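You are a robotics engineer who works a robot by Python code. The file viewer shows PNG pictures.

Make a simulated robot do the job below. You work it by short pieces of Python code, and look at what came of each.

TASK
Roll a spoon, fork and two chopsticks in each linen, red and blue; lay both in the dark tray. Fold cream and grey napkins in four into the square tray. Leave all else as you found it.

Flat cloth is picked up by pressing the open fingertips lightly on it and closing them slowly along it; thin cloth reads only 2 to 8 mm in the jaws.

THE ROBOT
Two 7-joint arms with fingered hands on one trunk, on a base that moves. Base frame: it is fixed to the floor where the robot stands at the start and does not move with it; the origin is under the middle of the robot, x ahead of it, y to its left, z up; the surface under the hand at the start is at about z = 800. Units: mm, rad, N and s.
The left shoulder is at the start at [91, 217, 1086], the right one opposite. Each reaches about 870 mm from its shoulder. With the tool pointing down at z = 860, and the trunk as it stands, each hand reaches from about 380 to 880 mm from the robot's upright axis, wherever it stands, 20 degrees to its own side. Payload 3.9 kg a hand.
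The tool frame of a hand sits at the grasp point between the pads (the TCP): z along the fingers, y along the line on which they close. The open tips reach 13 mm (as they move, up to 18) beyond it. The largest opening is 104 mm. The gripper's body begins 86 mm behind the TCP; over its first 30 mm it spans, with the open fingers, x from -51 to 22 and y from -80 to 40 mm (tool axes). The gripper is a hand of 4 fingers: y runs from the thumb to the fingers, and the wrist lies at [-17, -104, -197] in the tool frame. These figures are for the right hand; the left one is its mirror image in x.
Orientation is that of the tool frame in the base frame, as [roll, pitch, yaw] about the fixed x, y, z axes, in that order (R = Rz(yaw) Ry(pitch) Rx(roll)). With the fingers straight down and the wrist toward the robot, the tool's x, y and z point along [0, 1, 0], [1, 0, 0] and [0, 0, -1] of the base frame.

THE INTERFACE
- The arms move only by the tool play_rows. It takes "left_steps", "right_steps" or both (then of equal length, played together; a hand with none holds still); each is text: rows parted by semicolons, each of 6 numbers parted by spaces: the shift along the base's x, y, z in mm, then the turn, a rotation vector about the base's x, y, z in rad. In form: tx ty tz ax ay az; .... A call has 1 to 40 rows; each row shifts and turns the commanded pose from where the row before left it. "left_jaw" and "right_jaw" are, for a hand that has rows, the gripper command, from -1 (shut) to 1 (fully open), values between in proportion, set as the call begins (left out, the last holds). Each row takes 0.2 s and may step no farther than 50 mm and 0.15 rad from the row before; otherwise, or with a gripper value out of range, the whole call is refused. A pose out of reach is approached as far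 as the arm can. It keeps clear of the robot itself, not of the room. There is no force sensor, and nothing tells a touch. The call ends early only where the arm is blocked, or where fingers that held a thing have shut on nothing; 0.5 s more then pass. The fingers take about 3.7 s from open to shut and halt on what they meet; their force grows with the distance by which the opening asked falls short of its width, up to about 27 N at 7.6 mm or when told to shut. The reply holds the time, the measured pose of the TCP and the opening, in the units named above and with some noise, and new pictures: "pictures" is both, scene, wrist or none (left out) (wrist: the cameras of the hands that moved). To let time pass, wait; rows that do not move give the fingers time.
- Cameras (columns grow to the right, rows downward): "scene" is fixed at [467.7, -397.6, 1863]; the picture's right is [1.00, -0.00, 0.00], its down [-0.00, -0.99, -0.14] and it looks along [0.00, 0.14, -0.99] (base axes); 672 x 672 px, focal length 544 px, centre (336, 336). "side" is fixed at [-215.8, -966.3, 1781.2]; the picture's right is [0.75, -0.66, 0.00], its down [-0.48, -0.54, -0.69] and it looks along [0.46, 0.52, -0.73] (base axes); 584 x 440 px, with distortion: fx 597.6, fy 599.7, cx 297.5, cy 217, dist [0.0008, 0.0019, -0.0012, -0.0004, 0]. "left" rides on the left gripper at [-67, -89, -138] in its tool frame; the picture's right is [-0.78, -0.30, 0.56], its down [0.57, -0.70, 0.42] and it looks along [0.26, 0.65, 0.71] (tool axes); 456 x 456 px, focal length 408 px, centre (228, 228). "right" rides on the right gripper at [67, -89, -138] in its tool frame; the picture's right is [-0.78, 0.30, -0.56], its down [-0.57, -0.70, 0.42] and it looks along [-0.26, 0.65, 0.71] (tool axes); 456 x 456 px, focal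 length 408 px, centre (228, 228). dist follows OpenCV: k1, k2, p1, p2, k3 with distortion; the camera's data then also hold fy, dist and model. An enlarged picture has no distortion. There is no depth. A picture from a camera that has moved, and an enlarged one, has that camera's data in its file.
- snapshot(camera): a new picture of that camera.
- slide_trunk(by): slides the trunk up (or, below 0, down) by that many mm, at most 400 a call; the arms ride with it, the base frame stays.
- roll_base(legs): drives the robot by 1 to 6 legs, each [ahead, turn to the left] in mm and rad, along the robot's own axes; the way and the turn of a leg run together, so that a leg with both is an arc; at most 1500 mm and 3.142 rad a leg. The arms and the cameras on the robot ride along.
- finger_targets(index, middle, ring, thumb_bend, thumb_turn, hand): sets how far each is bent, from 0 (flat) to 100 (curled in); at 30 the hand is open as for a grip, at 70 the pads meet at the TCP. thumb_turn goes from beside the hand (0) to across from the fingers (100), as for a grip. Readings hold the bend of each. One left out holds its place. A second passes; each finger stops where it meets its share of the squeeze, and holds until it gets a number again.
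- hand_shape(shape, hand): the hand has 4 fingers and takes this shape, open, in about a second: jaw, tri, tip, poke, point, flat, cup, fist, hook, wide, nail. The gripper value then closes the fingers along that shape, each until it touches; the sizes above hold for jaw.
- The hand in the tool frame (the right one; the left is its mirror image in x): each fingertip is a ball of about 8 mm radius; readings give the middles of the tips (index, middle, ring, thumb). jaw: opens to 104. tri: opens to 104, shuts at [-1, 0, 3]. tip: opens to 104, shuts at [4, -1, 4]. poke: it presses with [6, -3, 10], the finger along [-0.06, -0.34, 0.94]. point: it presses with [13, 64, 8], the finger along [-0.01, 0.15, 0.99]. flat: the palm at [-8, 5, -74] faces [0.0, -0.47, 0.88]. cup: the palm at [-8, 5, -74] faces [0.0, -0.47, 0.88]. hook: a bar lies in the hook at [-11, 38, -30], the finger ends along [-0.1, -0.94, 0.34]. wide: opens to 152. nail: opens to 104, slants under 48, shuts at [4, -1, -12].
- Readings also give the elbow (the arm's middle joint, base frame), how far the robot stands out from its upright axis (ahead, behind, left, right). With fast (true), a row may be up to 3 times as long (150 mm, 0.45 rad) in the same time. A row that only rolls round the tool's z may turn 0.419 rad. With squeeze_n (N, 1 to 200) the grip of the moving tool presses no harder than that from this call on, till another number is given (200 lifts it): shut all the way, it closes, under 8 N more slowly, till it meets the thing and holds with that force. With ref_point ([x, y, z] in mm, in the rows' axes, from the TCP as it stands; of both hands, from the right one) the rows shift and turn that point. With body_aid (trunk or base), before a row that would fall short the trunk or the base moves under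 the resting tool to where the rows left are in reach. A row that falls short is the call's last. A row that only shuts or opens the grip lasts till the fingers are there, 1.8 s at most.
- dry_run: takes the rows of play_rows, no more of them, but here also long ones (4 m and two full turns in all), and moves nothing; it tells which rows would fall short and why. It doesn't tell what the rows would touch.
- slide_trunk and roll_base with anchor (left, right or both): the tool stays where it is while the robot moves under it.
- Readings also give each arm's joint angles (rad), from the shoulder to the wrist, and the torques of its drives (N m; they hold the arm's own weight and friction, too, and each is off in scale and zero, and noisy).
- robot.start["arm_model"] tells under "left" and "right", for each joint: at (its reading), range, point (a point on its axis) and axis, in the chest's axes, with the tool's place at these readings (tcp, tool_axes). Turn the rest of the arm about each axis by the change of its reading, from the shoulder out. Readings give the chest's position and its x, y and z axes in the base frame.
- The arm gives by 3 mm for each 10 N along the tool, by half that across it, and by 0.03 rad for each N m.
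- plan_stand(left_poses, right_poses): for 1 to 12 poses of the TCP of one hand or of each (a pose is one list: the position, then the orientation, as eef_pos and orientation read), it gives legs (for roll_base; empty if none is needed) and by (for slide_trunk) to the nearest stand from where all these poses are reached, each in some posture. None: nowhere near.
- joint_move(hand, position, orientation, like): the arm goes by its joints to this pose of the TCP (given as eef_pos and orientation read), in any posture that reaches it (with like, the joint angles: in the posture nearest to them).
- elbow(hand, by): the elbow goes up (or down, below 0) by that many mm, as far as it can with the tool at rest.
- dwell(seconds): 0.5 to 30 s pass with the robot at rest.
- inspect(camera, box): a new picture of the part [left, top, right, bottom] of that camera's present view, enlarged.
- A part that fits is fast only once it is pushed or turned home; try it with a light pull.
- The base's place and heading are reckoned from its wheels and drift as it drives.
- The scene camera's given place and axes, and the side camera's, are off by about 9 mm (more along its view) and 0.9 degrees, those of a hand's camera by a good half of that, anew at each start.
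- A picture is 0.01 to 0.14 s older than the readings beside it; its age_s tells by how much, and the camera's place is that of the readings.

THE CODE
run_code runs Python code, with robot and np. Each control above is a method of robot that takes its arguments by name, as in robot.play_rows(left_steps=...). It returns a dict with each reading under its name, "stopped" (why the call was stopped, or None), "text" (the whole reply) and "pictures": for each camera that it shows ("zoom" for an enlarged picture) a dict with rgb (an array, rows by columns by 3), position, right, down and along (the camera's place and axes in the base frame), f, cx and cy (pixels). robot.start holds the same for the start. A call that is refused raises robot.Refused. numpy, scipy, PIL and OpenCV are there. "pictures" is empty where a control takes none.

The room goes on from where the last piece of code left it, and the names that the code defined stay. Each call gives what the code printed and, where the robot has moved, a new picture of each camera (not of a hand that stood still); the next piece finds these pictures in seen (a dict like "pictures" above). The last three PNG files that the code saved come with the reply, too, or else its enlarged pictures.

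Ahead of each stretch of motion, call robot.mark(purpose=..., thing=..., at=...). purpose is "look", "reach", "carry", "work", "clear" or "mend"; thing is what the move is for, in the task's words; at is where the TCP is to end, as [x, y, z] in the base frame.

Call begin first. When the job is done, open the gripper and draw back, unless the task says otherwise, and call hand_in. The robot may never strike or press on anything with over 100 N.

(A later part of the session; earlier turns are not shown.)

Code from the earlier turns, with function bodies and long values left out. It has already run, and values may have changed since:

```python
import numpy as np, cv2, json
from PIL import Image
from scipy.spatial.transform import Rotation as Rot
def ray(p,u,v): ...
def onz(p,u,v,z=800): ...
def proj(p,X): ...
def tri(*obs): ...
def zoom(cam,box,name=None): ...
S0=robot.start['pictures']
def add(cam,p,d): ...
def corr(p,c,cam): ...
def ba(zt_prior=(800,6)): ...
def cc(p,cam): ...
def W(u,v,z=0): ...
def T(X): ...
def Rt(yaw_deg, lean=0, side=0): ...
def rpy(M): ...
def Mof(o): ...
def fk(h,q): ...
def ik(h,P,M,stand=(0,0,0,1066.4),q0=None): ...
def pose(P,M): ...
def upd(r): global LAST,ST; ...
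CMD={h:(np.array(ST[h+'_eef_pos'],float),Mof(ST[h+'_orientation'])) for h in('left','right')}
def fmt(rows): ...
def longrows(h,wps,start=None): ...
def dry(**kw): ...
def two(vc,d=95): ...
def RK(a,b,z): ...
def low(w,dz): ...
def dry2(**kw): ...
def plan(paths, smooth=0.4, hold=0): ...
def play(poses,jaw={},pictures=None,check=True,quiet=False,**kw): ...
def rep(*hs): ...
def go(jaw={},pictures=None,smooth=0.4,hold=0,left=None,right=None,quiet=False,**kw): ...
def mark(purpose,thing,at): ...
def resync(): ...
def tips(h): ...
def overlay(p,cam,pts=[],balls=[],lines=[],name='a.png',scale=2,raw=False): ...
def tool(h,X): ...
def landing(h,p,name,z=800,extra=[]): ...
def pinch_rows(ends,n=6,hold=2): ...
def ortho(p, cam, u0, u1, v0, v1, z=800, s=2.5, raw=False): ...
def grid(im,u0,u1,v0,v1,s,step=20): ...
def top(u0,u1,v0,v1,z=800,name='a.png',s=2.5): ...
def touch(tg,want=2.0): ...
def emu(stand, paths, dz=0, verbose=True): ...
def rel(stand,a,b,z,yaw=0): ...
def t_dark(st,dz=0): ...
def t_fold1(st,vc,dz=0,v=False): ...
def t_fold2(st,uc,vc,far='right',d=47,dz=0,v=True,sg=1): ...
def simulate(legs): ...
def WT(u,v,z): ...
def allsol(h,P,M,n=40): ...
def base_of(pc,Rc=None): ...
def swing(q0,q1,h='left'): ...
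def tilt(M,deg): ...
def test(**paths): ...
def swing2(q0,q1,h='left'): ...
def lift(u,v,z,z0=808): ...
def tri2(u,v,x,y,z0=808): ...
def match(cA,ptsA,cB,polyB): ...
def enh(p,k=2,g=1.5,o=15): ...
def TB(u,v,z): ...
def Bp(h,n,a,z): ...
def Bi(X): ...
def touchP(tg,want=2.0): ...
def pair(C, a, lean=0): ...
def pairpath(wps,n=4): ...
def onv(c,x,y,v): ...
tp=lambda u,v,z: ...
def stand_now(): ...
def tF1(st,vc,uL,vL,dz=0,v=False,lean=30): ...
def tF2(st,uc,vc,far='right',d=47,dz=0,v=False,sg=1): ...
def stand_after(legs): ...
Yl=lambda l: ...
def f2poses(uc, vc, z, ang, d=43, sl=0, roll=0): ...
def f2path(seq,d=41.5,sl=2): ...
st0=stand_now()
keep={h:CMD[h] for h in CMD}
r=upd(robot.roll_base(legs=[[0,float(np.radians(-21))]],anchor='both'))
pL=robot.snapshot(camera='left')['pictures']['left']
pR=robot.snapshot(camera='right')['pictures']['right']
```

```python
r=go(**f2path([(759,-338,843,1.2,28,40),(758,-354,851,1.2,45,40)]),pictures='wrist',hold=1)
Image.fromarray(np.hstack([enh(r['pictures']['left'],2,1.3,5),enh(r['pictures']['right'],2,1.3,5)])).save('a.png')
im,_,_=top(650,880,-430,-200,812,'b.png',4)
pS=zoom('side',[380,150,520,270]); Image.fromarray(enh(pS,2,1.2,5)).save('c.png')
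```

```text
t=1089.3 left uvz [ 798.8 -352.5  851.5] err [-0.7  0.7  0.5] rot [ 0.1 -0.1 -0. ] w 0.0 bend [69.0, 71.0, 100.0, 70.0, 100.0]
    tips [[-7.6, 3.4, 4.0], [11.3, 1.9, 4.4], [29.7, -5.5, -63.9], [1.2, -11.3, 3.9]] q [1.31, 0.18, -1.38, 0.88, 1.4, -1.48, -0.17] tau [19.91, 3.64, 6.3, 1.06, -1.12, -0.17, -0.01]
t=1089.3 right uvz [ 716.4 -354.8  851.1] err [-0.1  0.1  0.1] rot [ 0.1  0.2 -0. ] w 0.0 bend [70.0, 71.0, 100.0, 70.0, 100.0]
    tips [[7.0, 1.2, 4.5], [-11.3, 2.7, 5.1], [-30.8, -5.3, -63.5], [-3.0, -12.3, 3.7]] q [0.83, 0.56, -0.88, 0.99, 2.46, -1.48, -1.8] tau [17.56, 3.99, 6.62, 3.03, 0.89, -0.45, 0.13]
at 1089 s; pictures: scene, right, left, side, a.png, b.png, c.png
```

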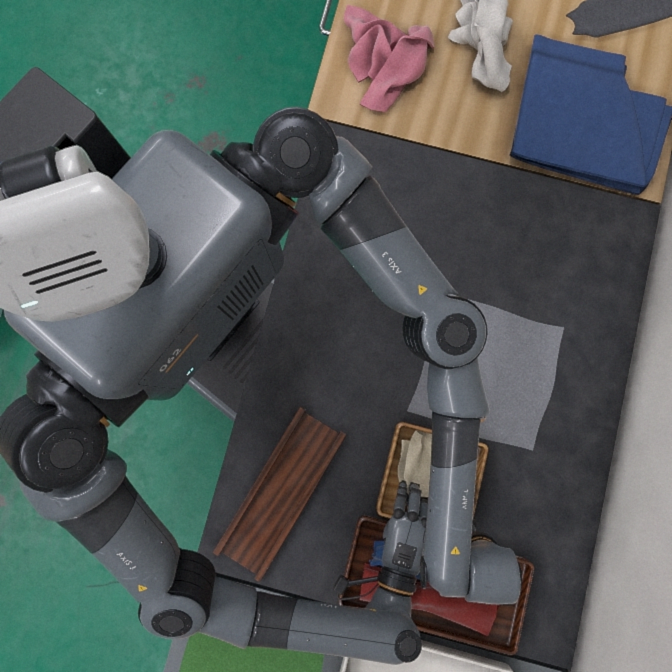

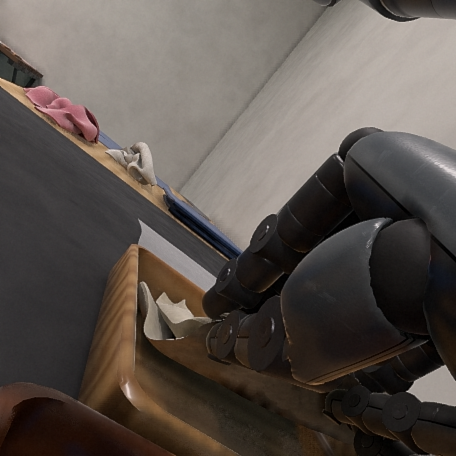

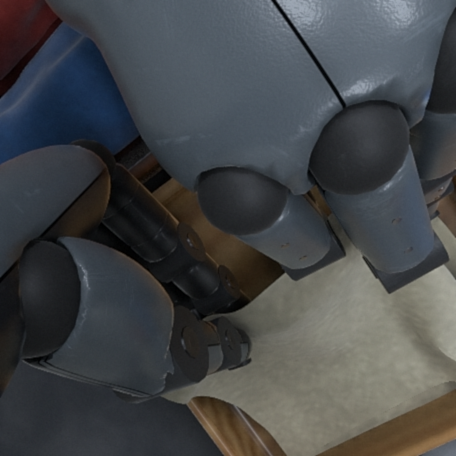

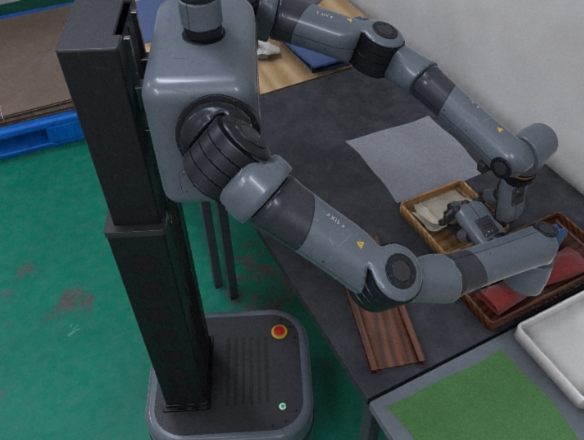

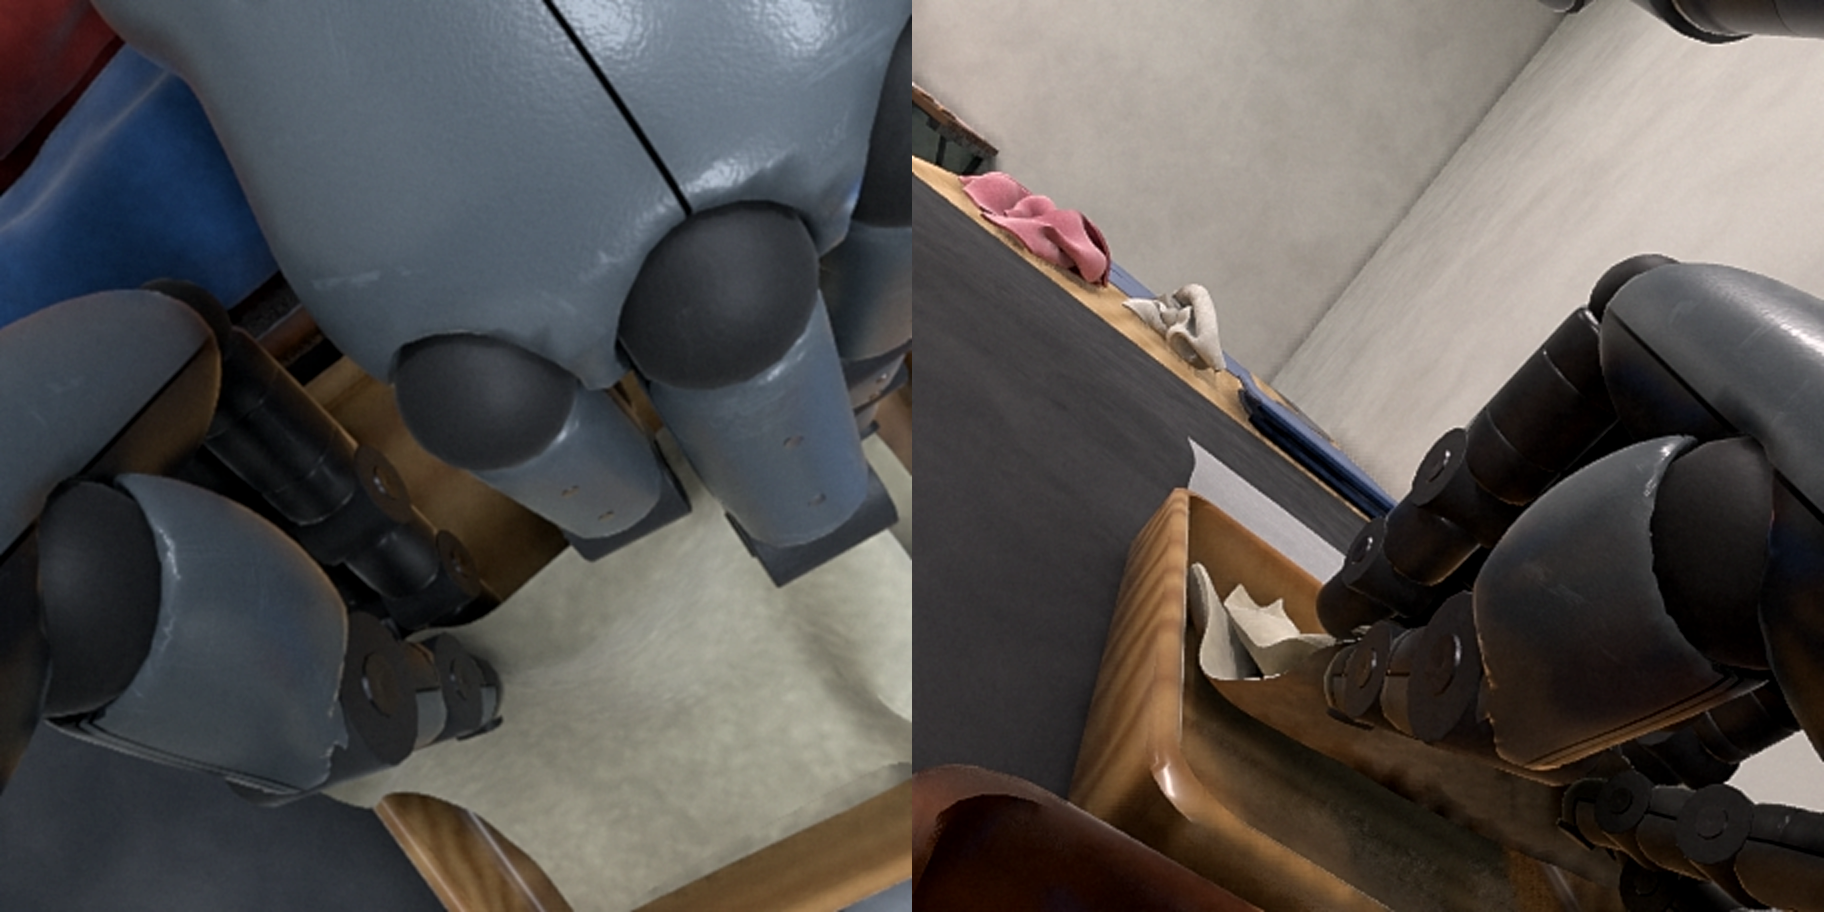

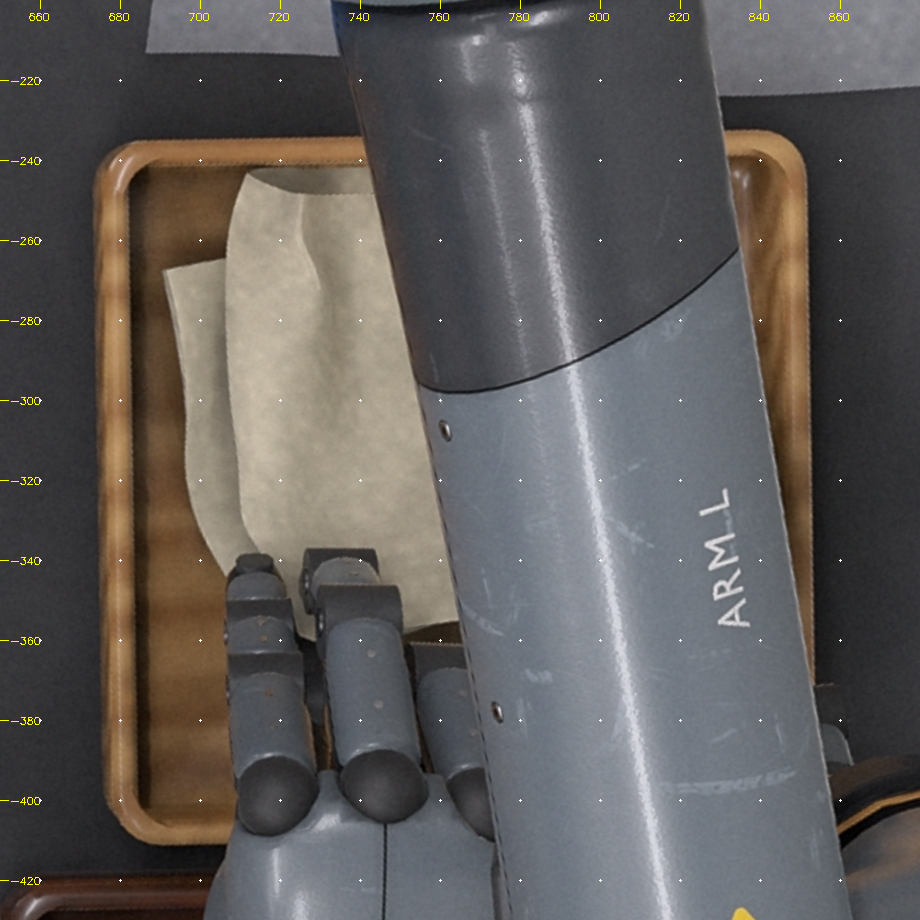

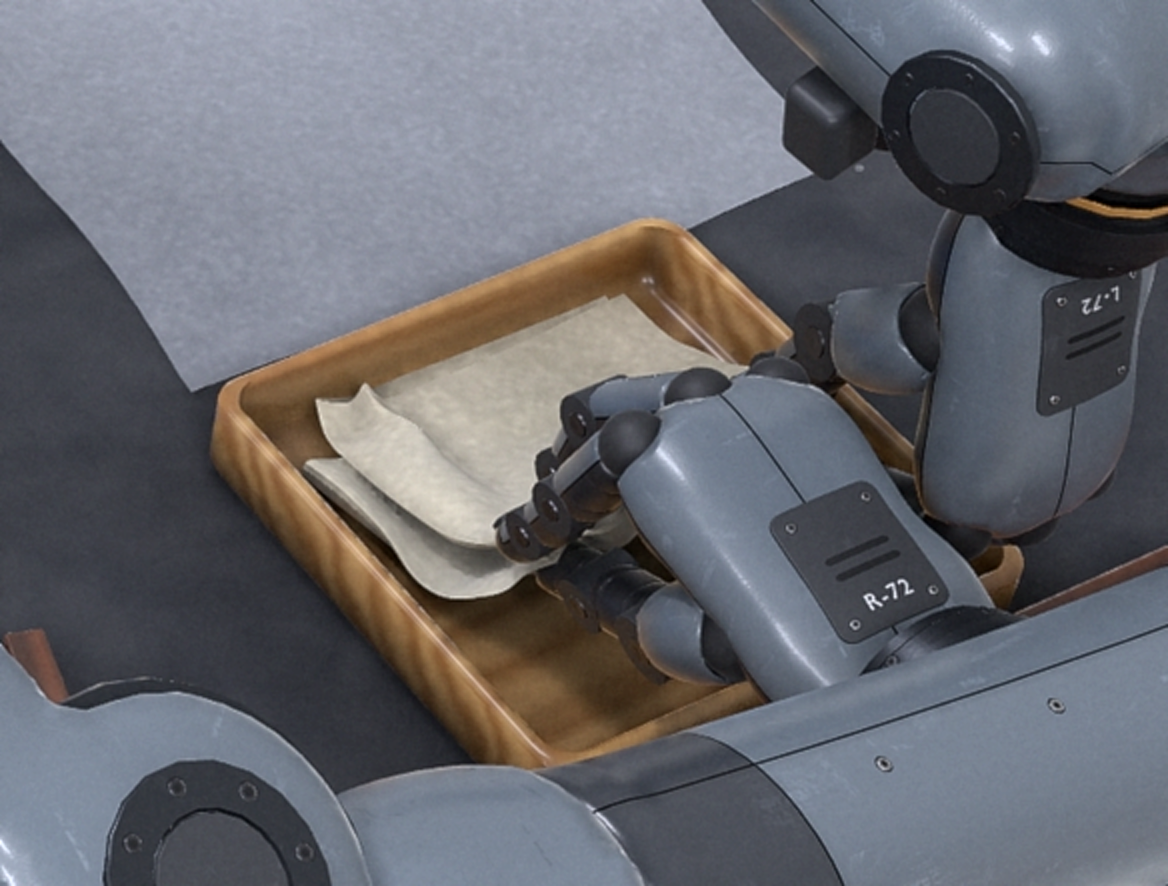

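```python
p1=[(758,-362,852,1.2,45,25)]
p2=[(758,-364,858,1.2,45,-0.5),(758,-367,863,1.2,44,-0.5),(758,-387,886,1.2,36,50),(758,-375,930,1.2,15,90)]
if test(**f2path(p1+p2)):
    go(**f2path(p1),quiet=True)
    mark('clear','cream napkin',f2poses(758,-375,930,1.2,41.5,2,15)['right'][0])
    r=go(**f2path(p2),jaw={'left':24,'right':24},pictures='wrist')
    Image.fromarray(np.hstack([enh(r['pictures']['left'],2,1.3,5),enh(r['pictures']['right'],2,1.3,5)])).save('a.png')
    im,_,_=top(650,880,-430,-200,812,'b.png',4)
    pS=zoom('side',[390,165,520,270]); Image.fromarray(enh(pS,2,1.2,5)).save('c.png')
```

```text
15 every row is in reach
t=1094.4 left uvz [ 799.3 -374.2  930.2] err [-0.2 -0.   0.2] rot [-0.  -0.1 -0.1] w 26.4 bend [61.0, 61.0, 95.0, 60.0, 100.0]
    tips [[-8.6, 20.5, 3.3], [10.7, 20.0, 3.7], [30.2, -6.5, -54.0], [-0.2, -21.2, 2.1]] q [1.2, 0.62, -1.16, 1.53, 1.38, -1.18, -0.04] tau [19.1, 3.53, 9.54, 2.0, -1.02, 0.25, 0.04]
t=1094.4 right uvz [ 716.2 -376.1  929.8] err [-0.3 -0.2 -0.2] rot [-0.  -0.3 -0.1] w 26.0 bend [61.0, 61.0, 95.0, 60.0, 100.0]
    tips [[9.1, 20.3, 4.3], [-11.0, 19.9, 3.7], [-30.0, -7.1, -54.6], [0.0, -21.7, 2.4]] q [1.01, 0.88, -1.0, 1.61, 2.15, -1.2, -1.31] tau [16.26, 4.9, 9.26, 1.33, 0.37, 0.11, 0.09]
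at 1094 s; pictures: scene, right, left, side, a.png, b.png, c.png
```

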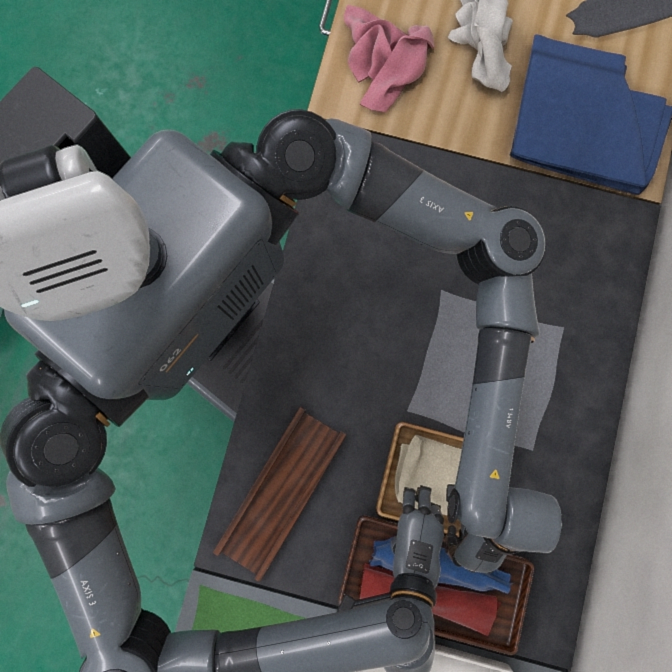

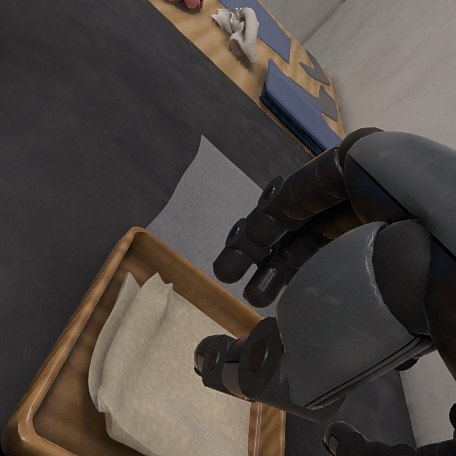

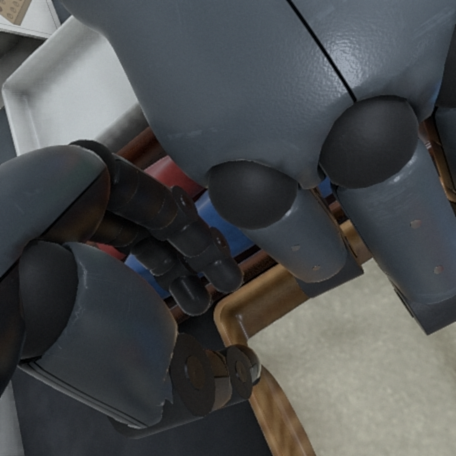

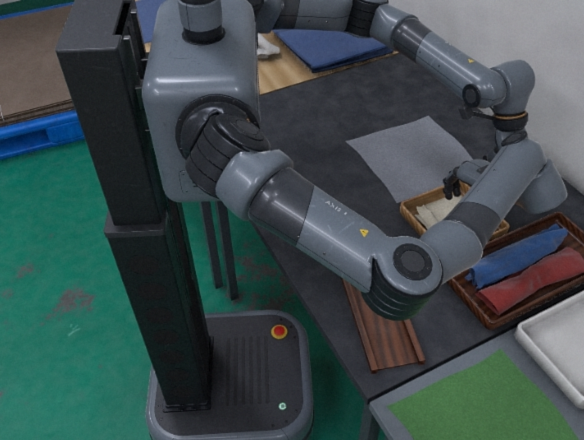

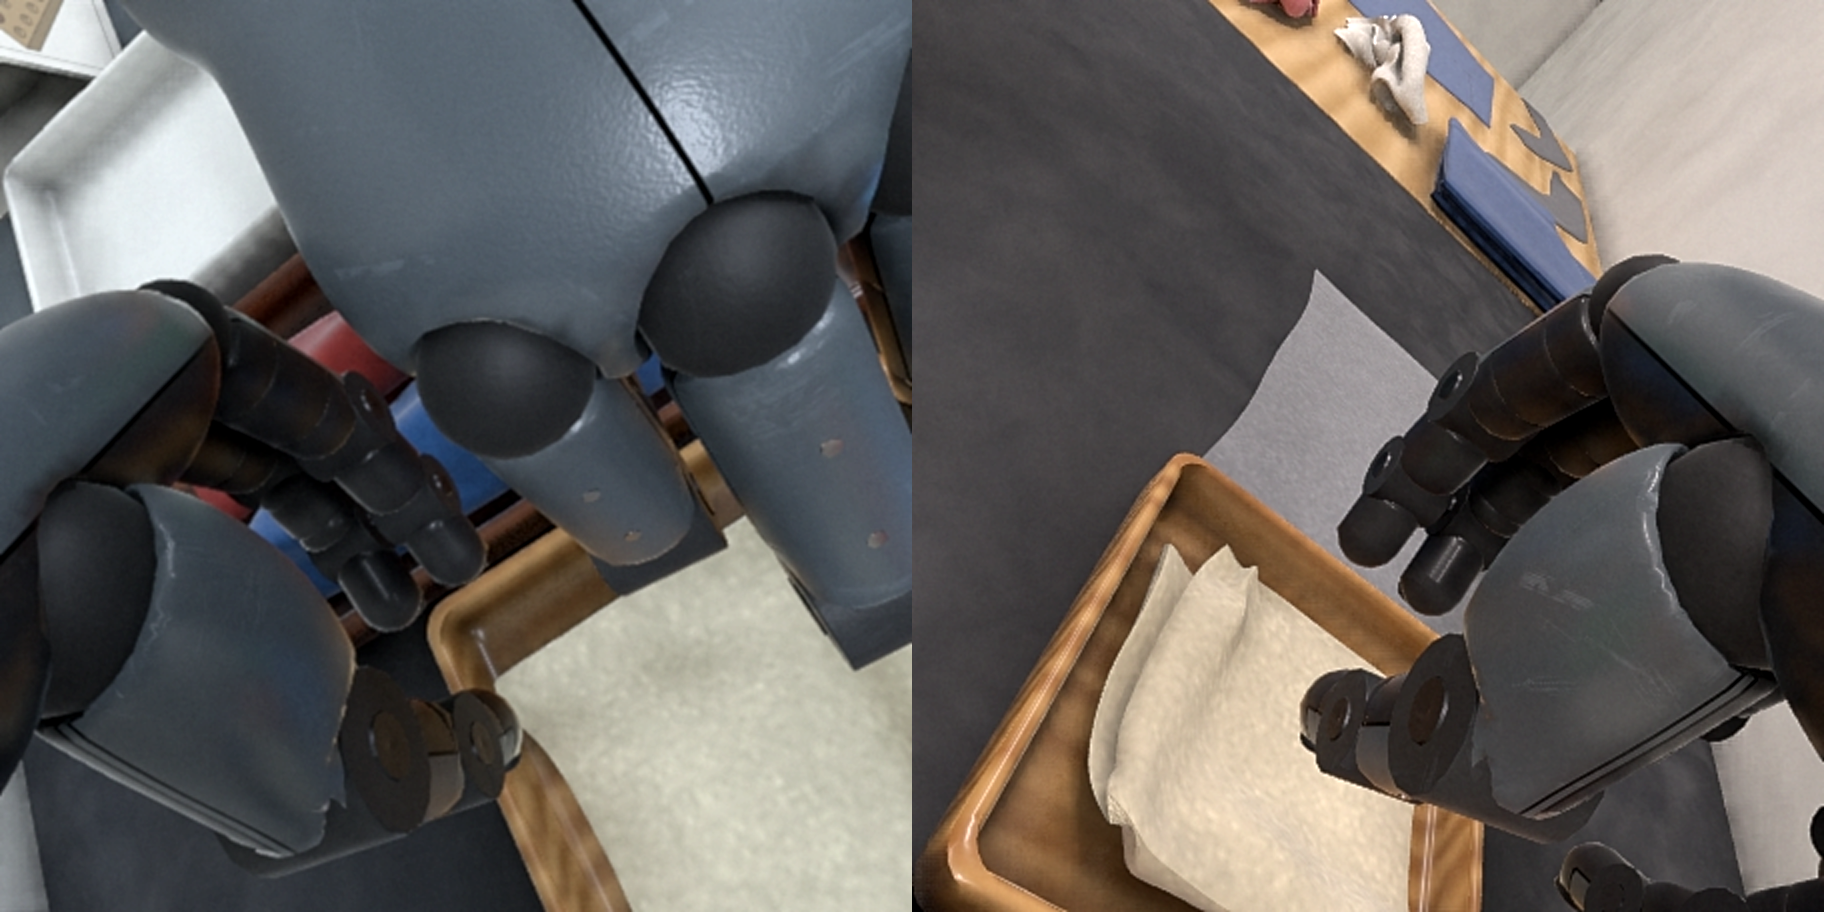

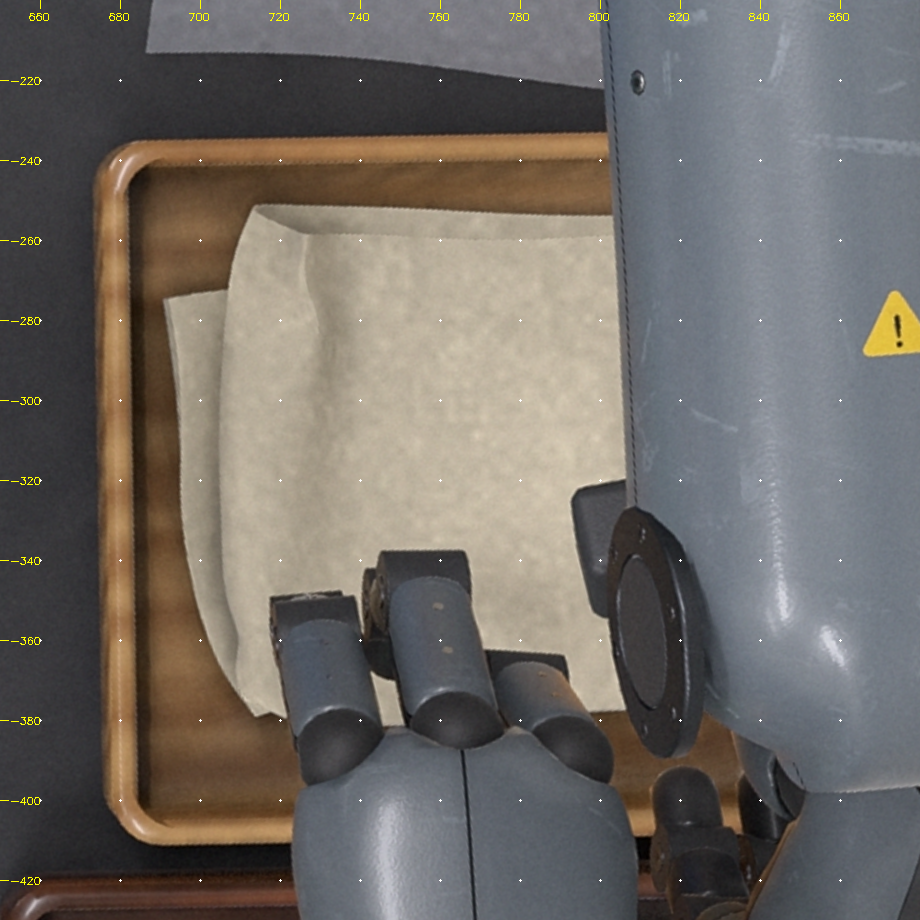

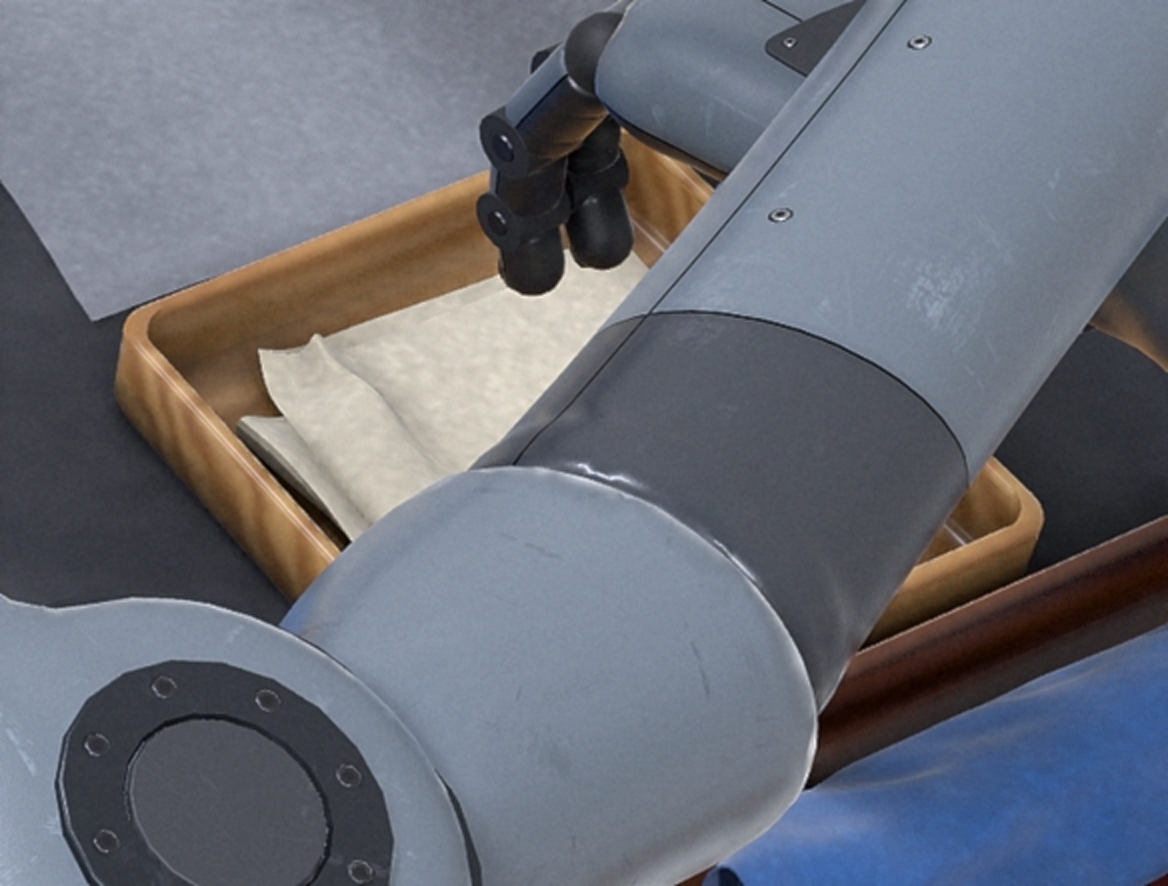

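```python
z1=zoom('left',[200,270,386,456]); Image.fromarray(enh(z1,2,1.4,5)).save('a.png')
pL=r['pictures']['left']; pR=r['pictures']['right']
oL,_,_=ortho(pL,'left',680,880,-430,-230,812,4); oR,_,_=ortho(pR,'right',680,880,-430,-230,812,4)
Image.fromarray(np.hstack([grid(oL,680,880,-430,-230,4),grid(oR,680,880,-430,-230,4)])).save('b.png')
im,_,_=ortho(S0['scene'],'scene',660,980,-250,70,801.5,3); Image.fromarray(grid(im,660,980,-250,70,3)).save('c.png')
```

```text
at 1094 s; pictures: a.png, b.png, c.png
```

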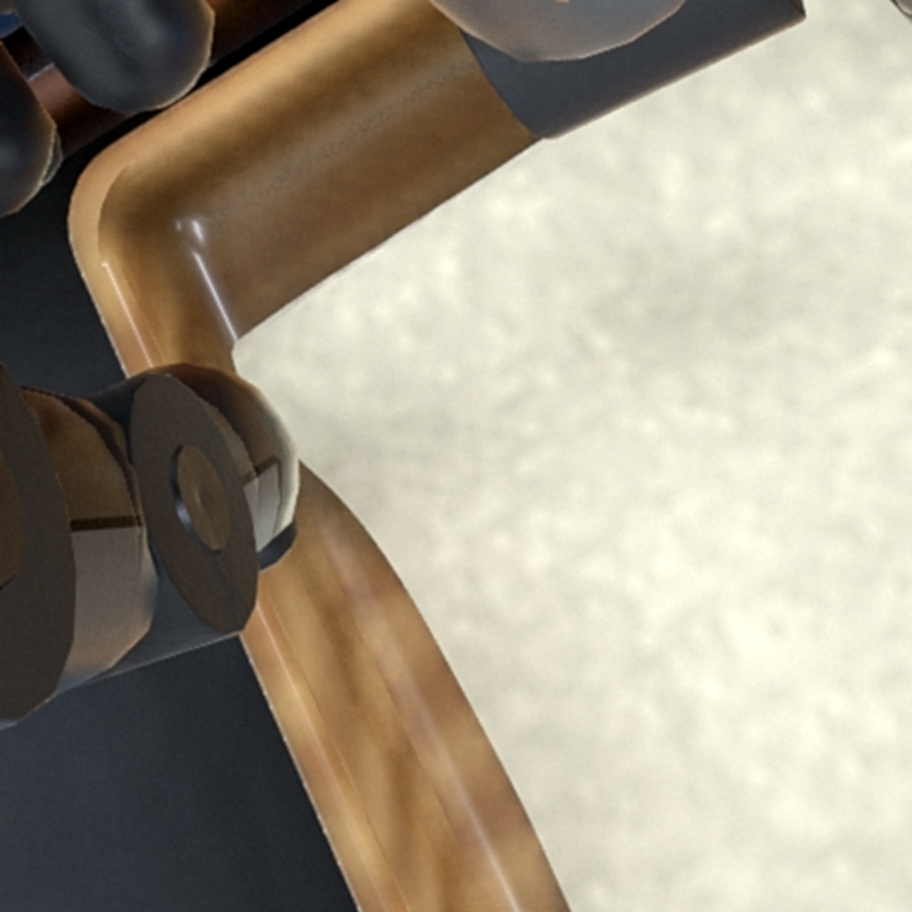

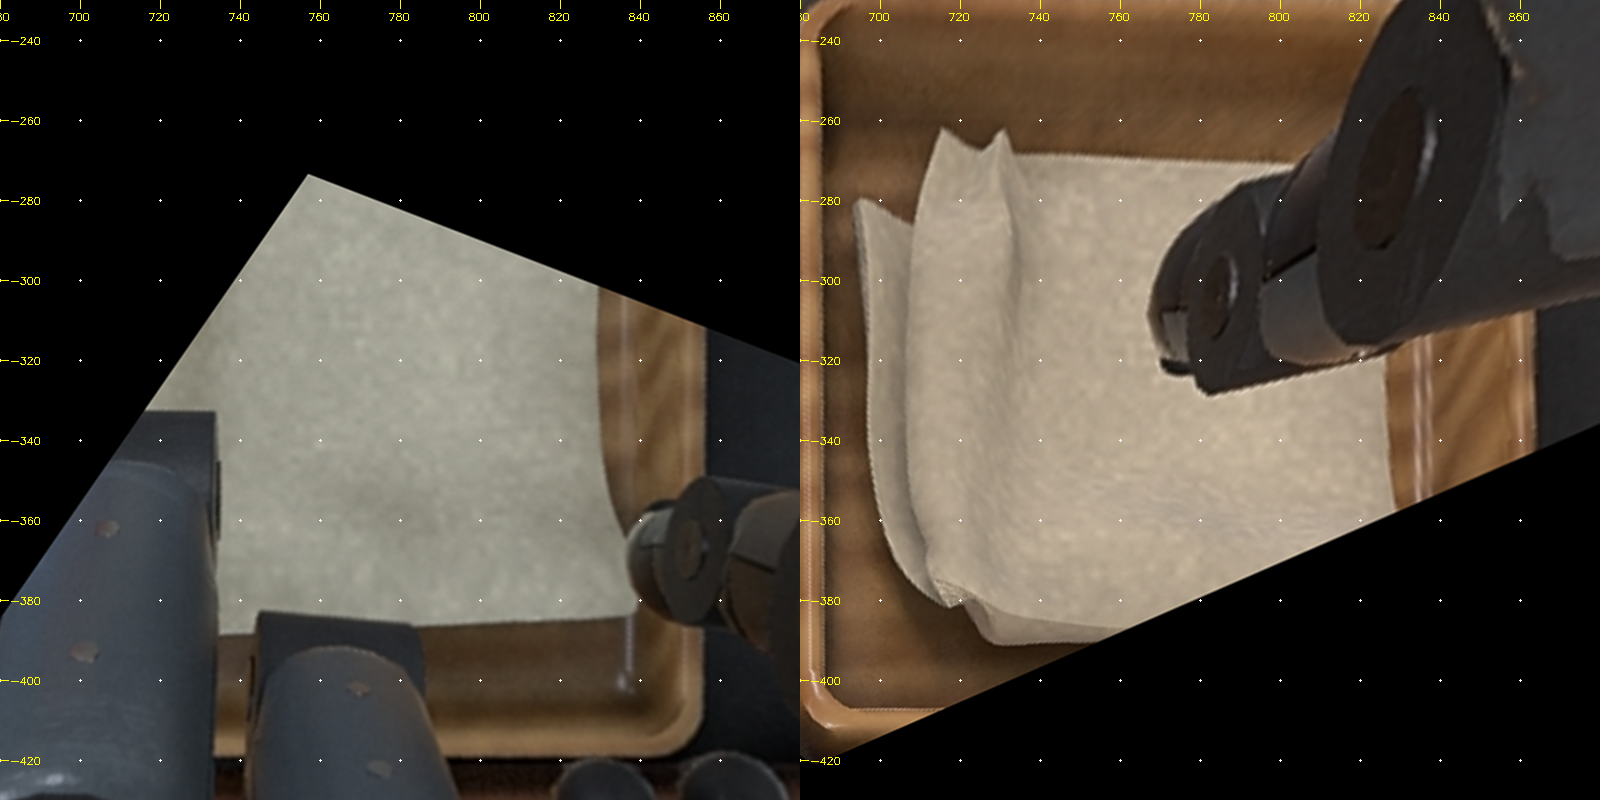

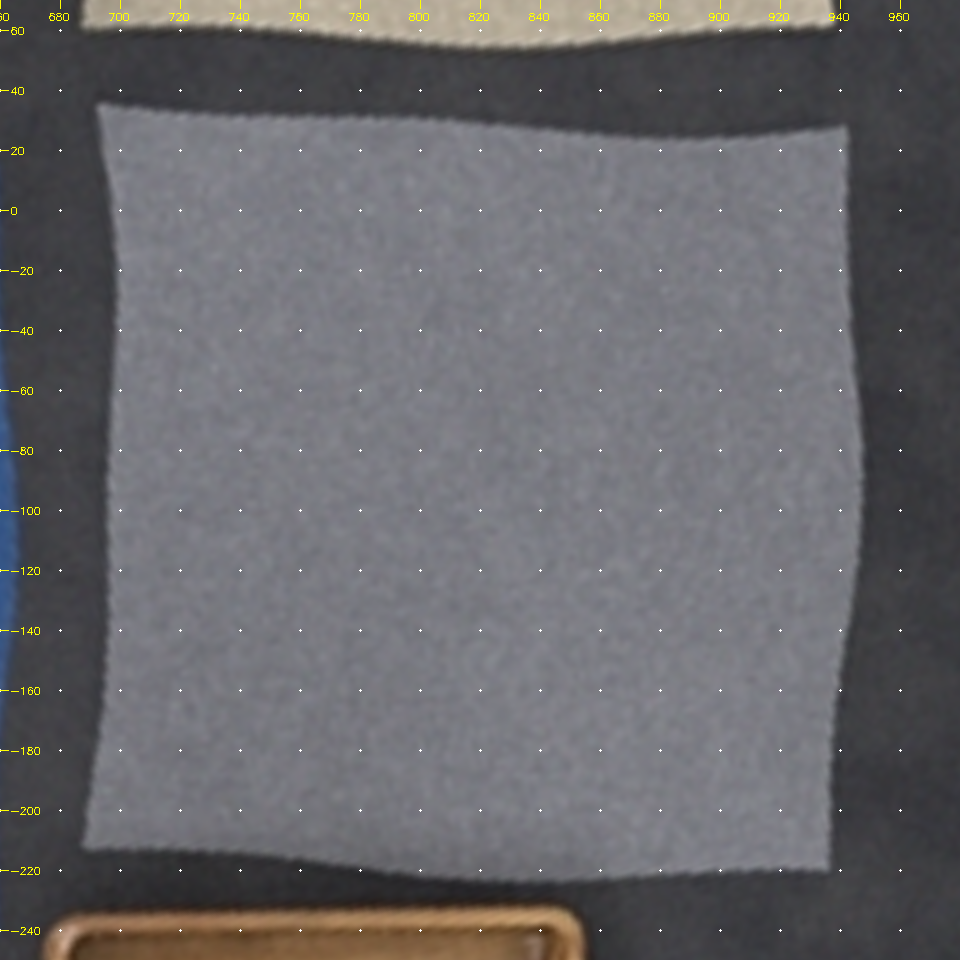

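```python
Yg=Rt(-17.3,-0.4)
pl_=[(W(822,-290,930),Rt(-92,-6),170),(W(830,-120,905),Rt(-50),190),(W(829,-15,868),Yg,170),(W(829,-11.5,838),Yg,80)]
pr_=[(W(712,-372,930),Rt(66,8),170),(W(770,-300,912),Rt(22),190),(W(823,-203,872),Yg,170),(W(824,-199.5,838),Yg,80)]
if test(left=pl_,right=pr_):
    mark('reach','grey napkin',W(824,-199.5,811))
    r=go(left=pl_,right=pr_,jaw={'left':48,'right':48},pictures='wrist')
    pL=r['pictures']['left']; pR=r['pictures']['right']
    oL,_,_=ortho(pL,'left',780,980,-260,50,801.5,3); oR,_,_=ortho(pR,'right',780,980,-260,50,801.5,3)
    Image.fromarray(np.hstack([grid(oL,780,980,-260,50,3),grid(oR,780,980,-260,50,3)])).save('a.png')
    im,_,_=top(650,980,-430,70,802,'b.png',2.2)
    pS=zoom('side',[390,165,520,270]); Image.fromarray(enh(pS,2,1.2,5)).save('c.png')
    print(T(tips('left')),T(tips('right')))
```

```text
18 every row is in reach
t=1098.3 left uvz [829.  -10.7 837.8] err [-0.   0.8 -0.2] rot [0.1 0.1 0.1] w 48.4 bend [52.0, 52.0, 95.0, 50.0, 100.0]
    tips [[-10.0, 32.0, 4.2], [10.5, 32.4, 4.1], [30.2, -6.5, -54.0], [0.6, -33.3, 2.4]] q [0.21, 1.49, -0.91, 2.2, 0.3, -0.99, 1.66] tau [8.18, 9.19, 8.18, 2.68, -1.37, -0.08, 0.04]
t=1098.3 right uvz [ 824.  -198.8  837.1] err [ 0.   0.7 -0.9] rot [0.  0.1 0.1] w 46.4 bend [52.0, 52.0, 95.0, 53.0, 100.0]
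    tips [[10.0, 32.0, 3.7], [-10.8, 32.0, 4.2], [-30.0, -7.1, -54.6], [0.8, -33.7, 3.2]] q [1.07, 0.25, -1.44, 1.46, 0.47, -1.11, 1.29] tau [15.5, -0.03, 7.82, 3.03, -1.38, 0.3, 0.12]
[[860.7 -21.4 833.3]
 [861.5  -0.9 833.4]
 [823.6  19.5 891.9]
 [795.7  -9.4 835.7]] [[ 856.2 -189.4  833.1]
 [ 855.7 -210.2  832.6]
 [ 816.8 -228.6  891.8]
 [ 790.3 -197.3  834.2]]
at 1098 s; pictures: scene, right, left, side, a.png, b.png, c.png
```

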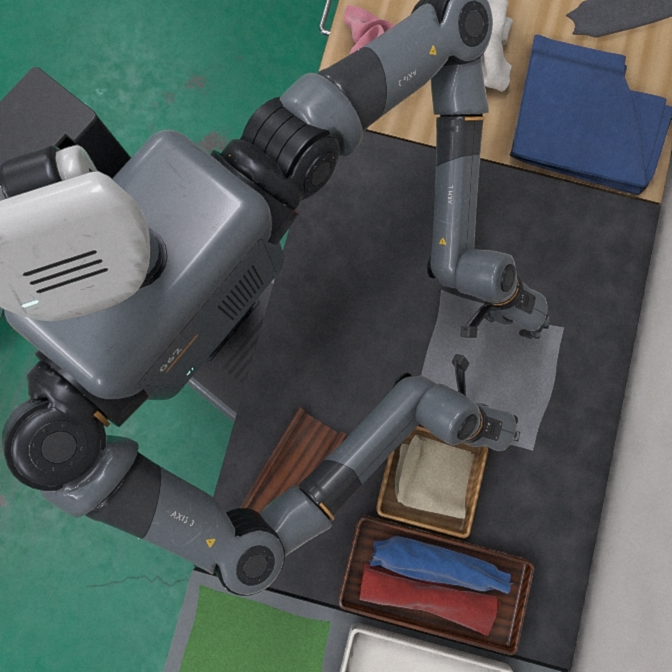

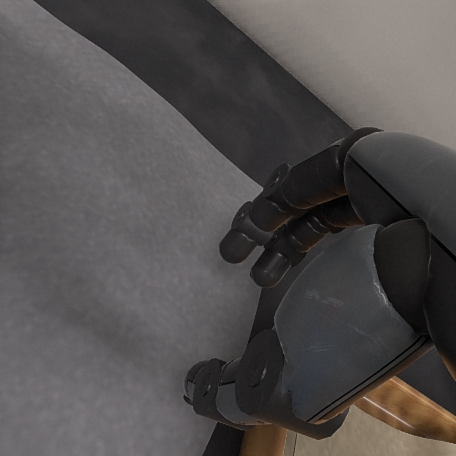

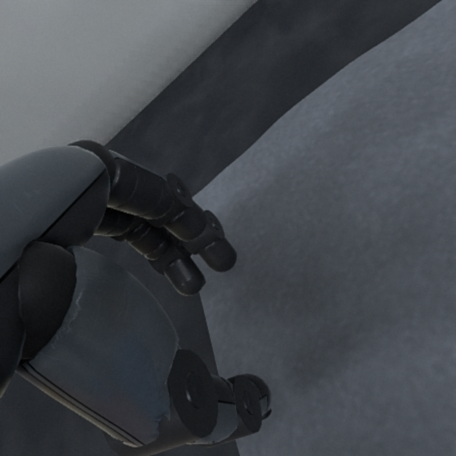

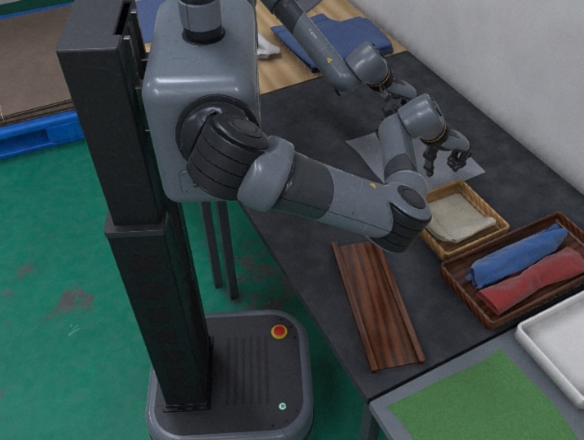

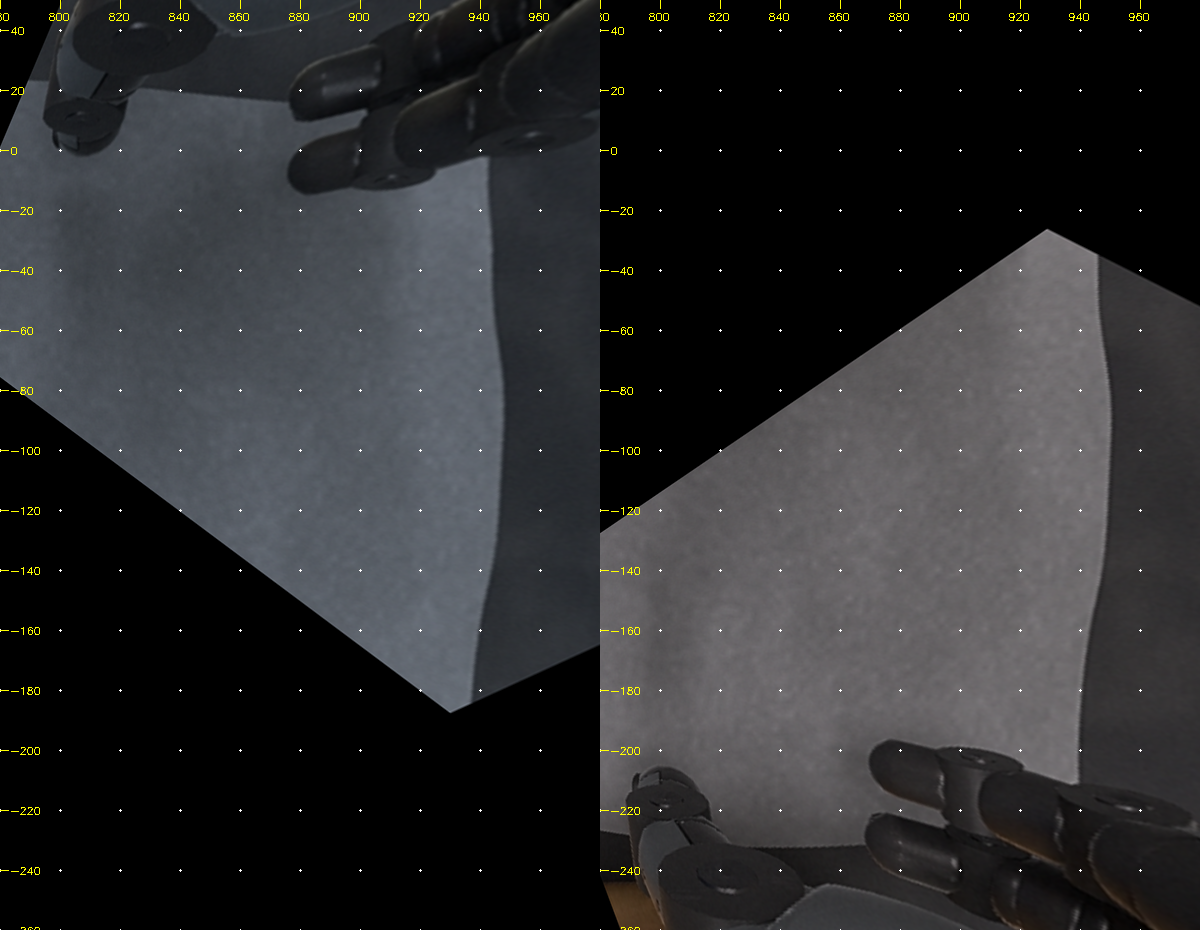

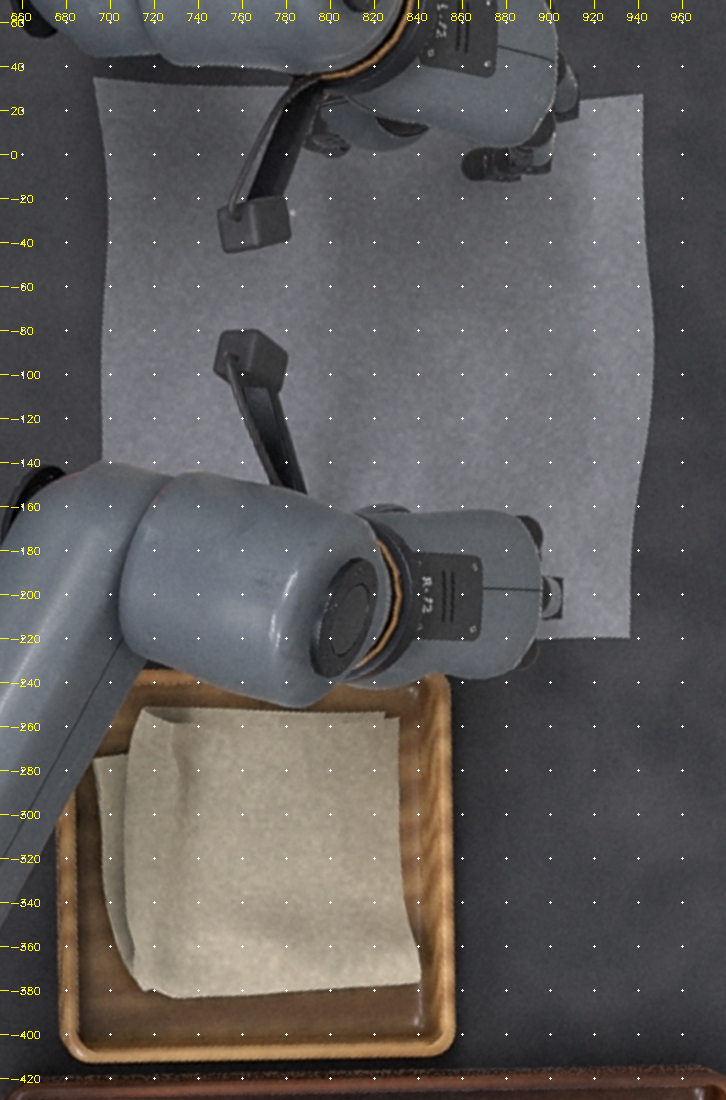

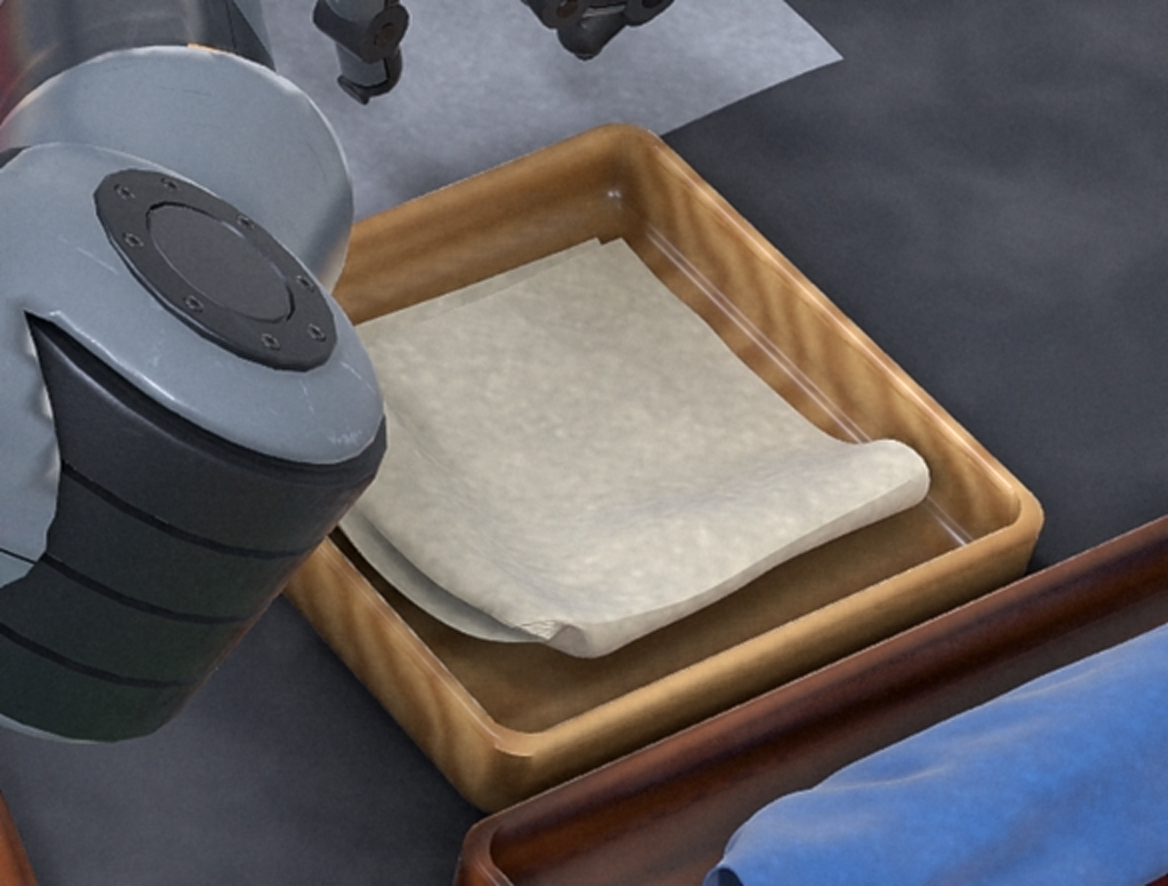

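```python
touch({'left':(825.5,-10,810.5,Yg),'right':(821.5,-197,810,Yg)},want=2.2)
r=play(pinch_rows({'left':W(0,0),'right':W(0,0)},n=1,hold=8),jaw={'left':0,'right':0},squeeze_n=20,pictures='wrist',check=False)
Image.fromarray(np.hstack([enh(r['pictures']['left'],2,1.8,5),enh(r['pictures']['right'],2,1.8,5)])).save('a.png')
im,_,_=top(660,980,-250,70,802,'b.png',3)
```

```text
give {'left': 0.9, 'right': 1.6} {'left': 810.5, 'right': 810.0}
give {'left': 2.9, 'right': 2.7} {'left': 808.7, 'right': 808.9}
t=1105.4 left uvz [823.7 -10.2 812.5] err [-1.8 -0.2  3.8] rot [-0.1 -0.   0. ] w 0.0 bend [70.0, 72.0, 100.0, 70.0, 100.0]
    tips [[-7.6, 1.2, 4.2], [11.0, -0.3, 3.6], [29.8, -4.1, -64.5], [-0.2, -11.0, 3.9]] q [0.18, 1.43, -0.94, 2.14, 0.22, -0.97, 1.67] tau [6.75, 8.86, 5.46, 1.51, -0.69, -0.36, -0.06]
t=1105.4 right uvz [ 820.7 -194.5  813.8] err [-0.8  2.5  4.9] rot [ 0.2 -0.2  0.2] w 0.0 bend [68.0, 71.0, 100.0, 70.0, 100.0]
    tips [[6.7, 4.1, 3.8], [-11.3, 1.7, 3.7], [-29.8, -5.0, -64.7], [-0.1, -10.7, 3.7]] q [1.03, 0.22, -1.47, 1.41, 0.42, -1.06, 1.3] tau [11.49, 1.04, 4.52, 0.88, -0.27, -0.45, -0.02]
at 1105 s; pictures: scene, right, left, side, a.png, b.png
```

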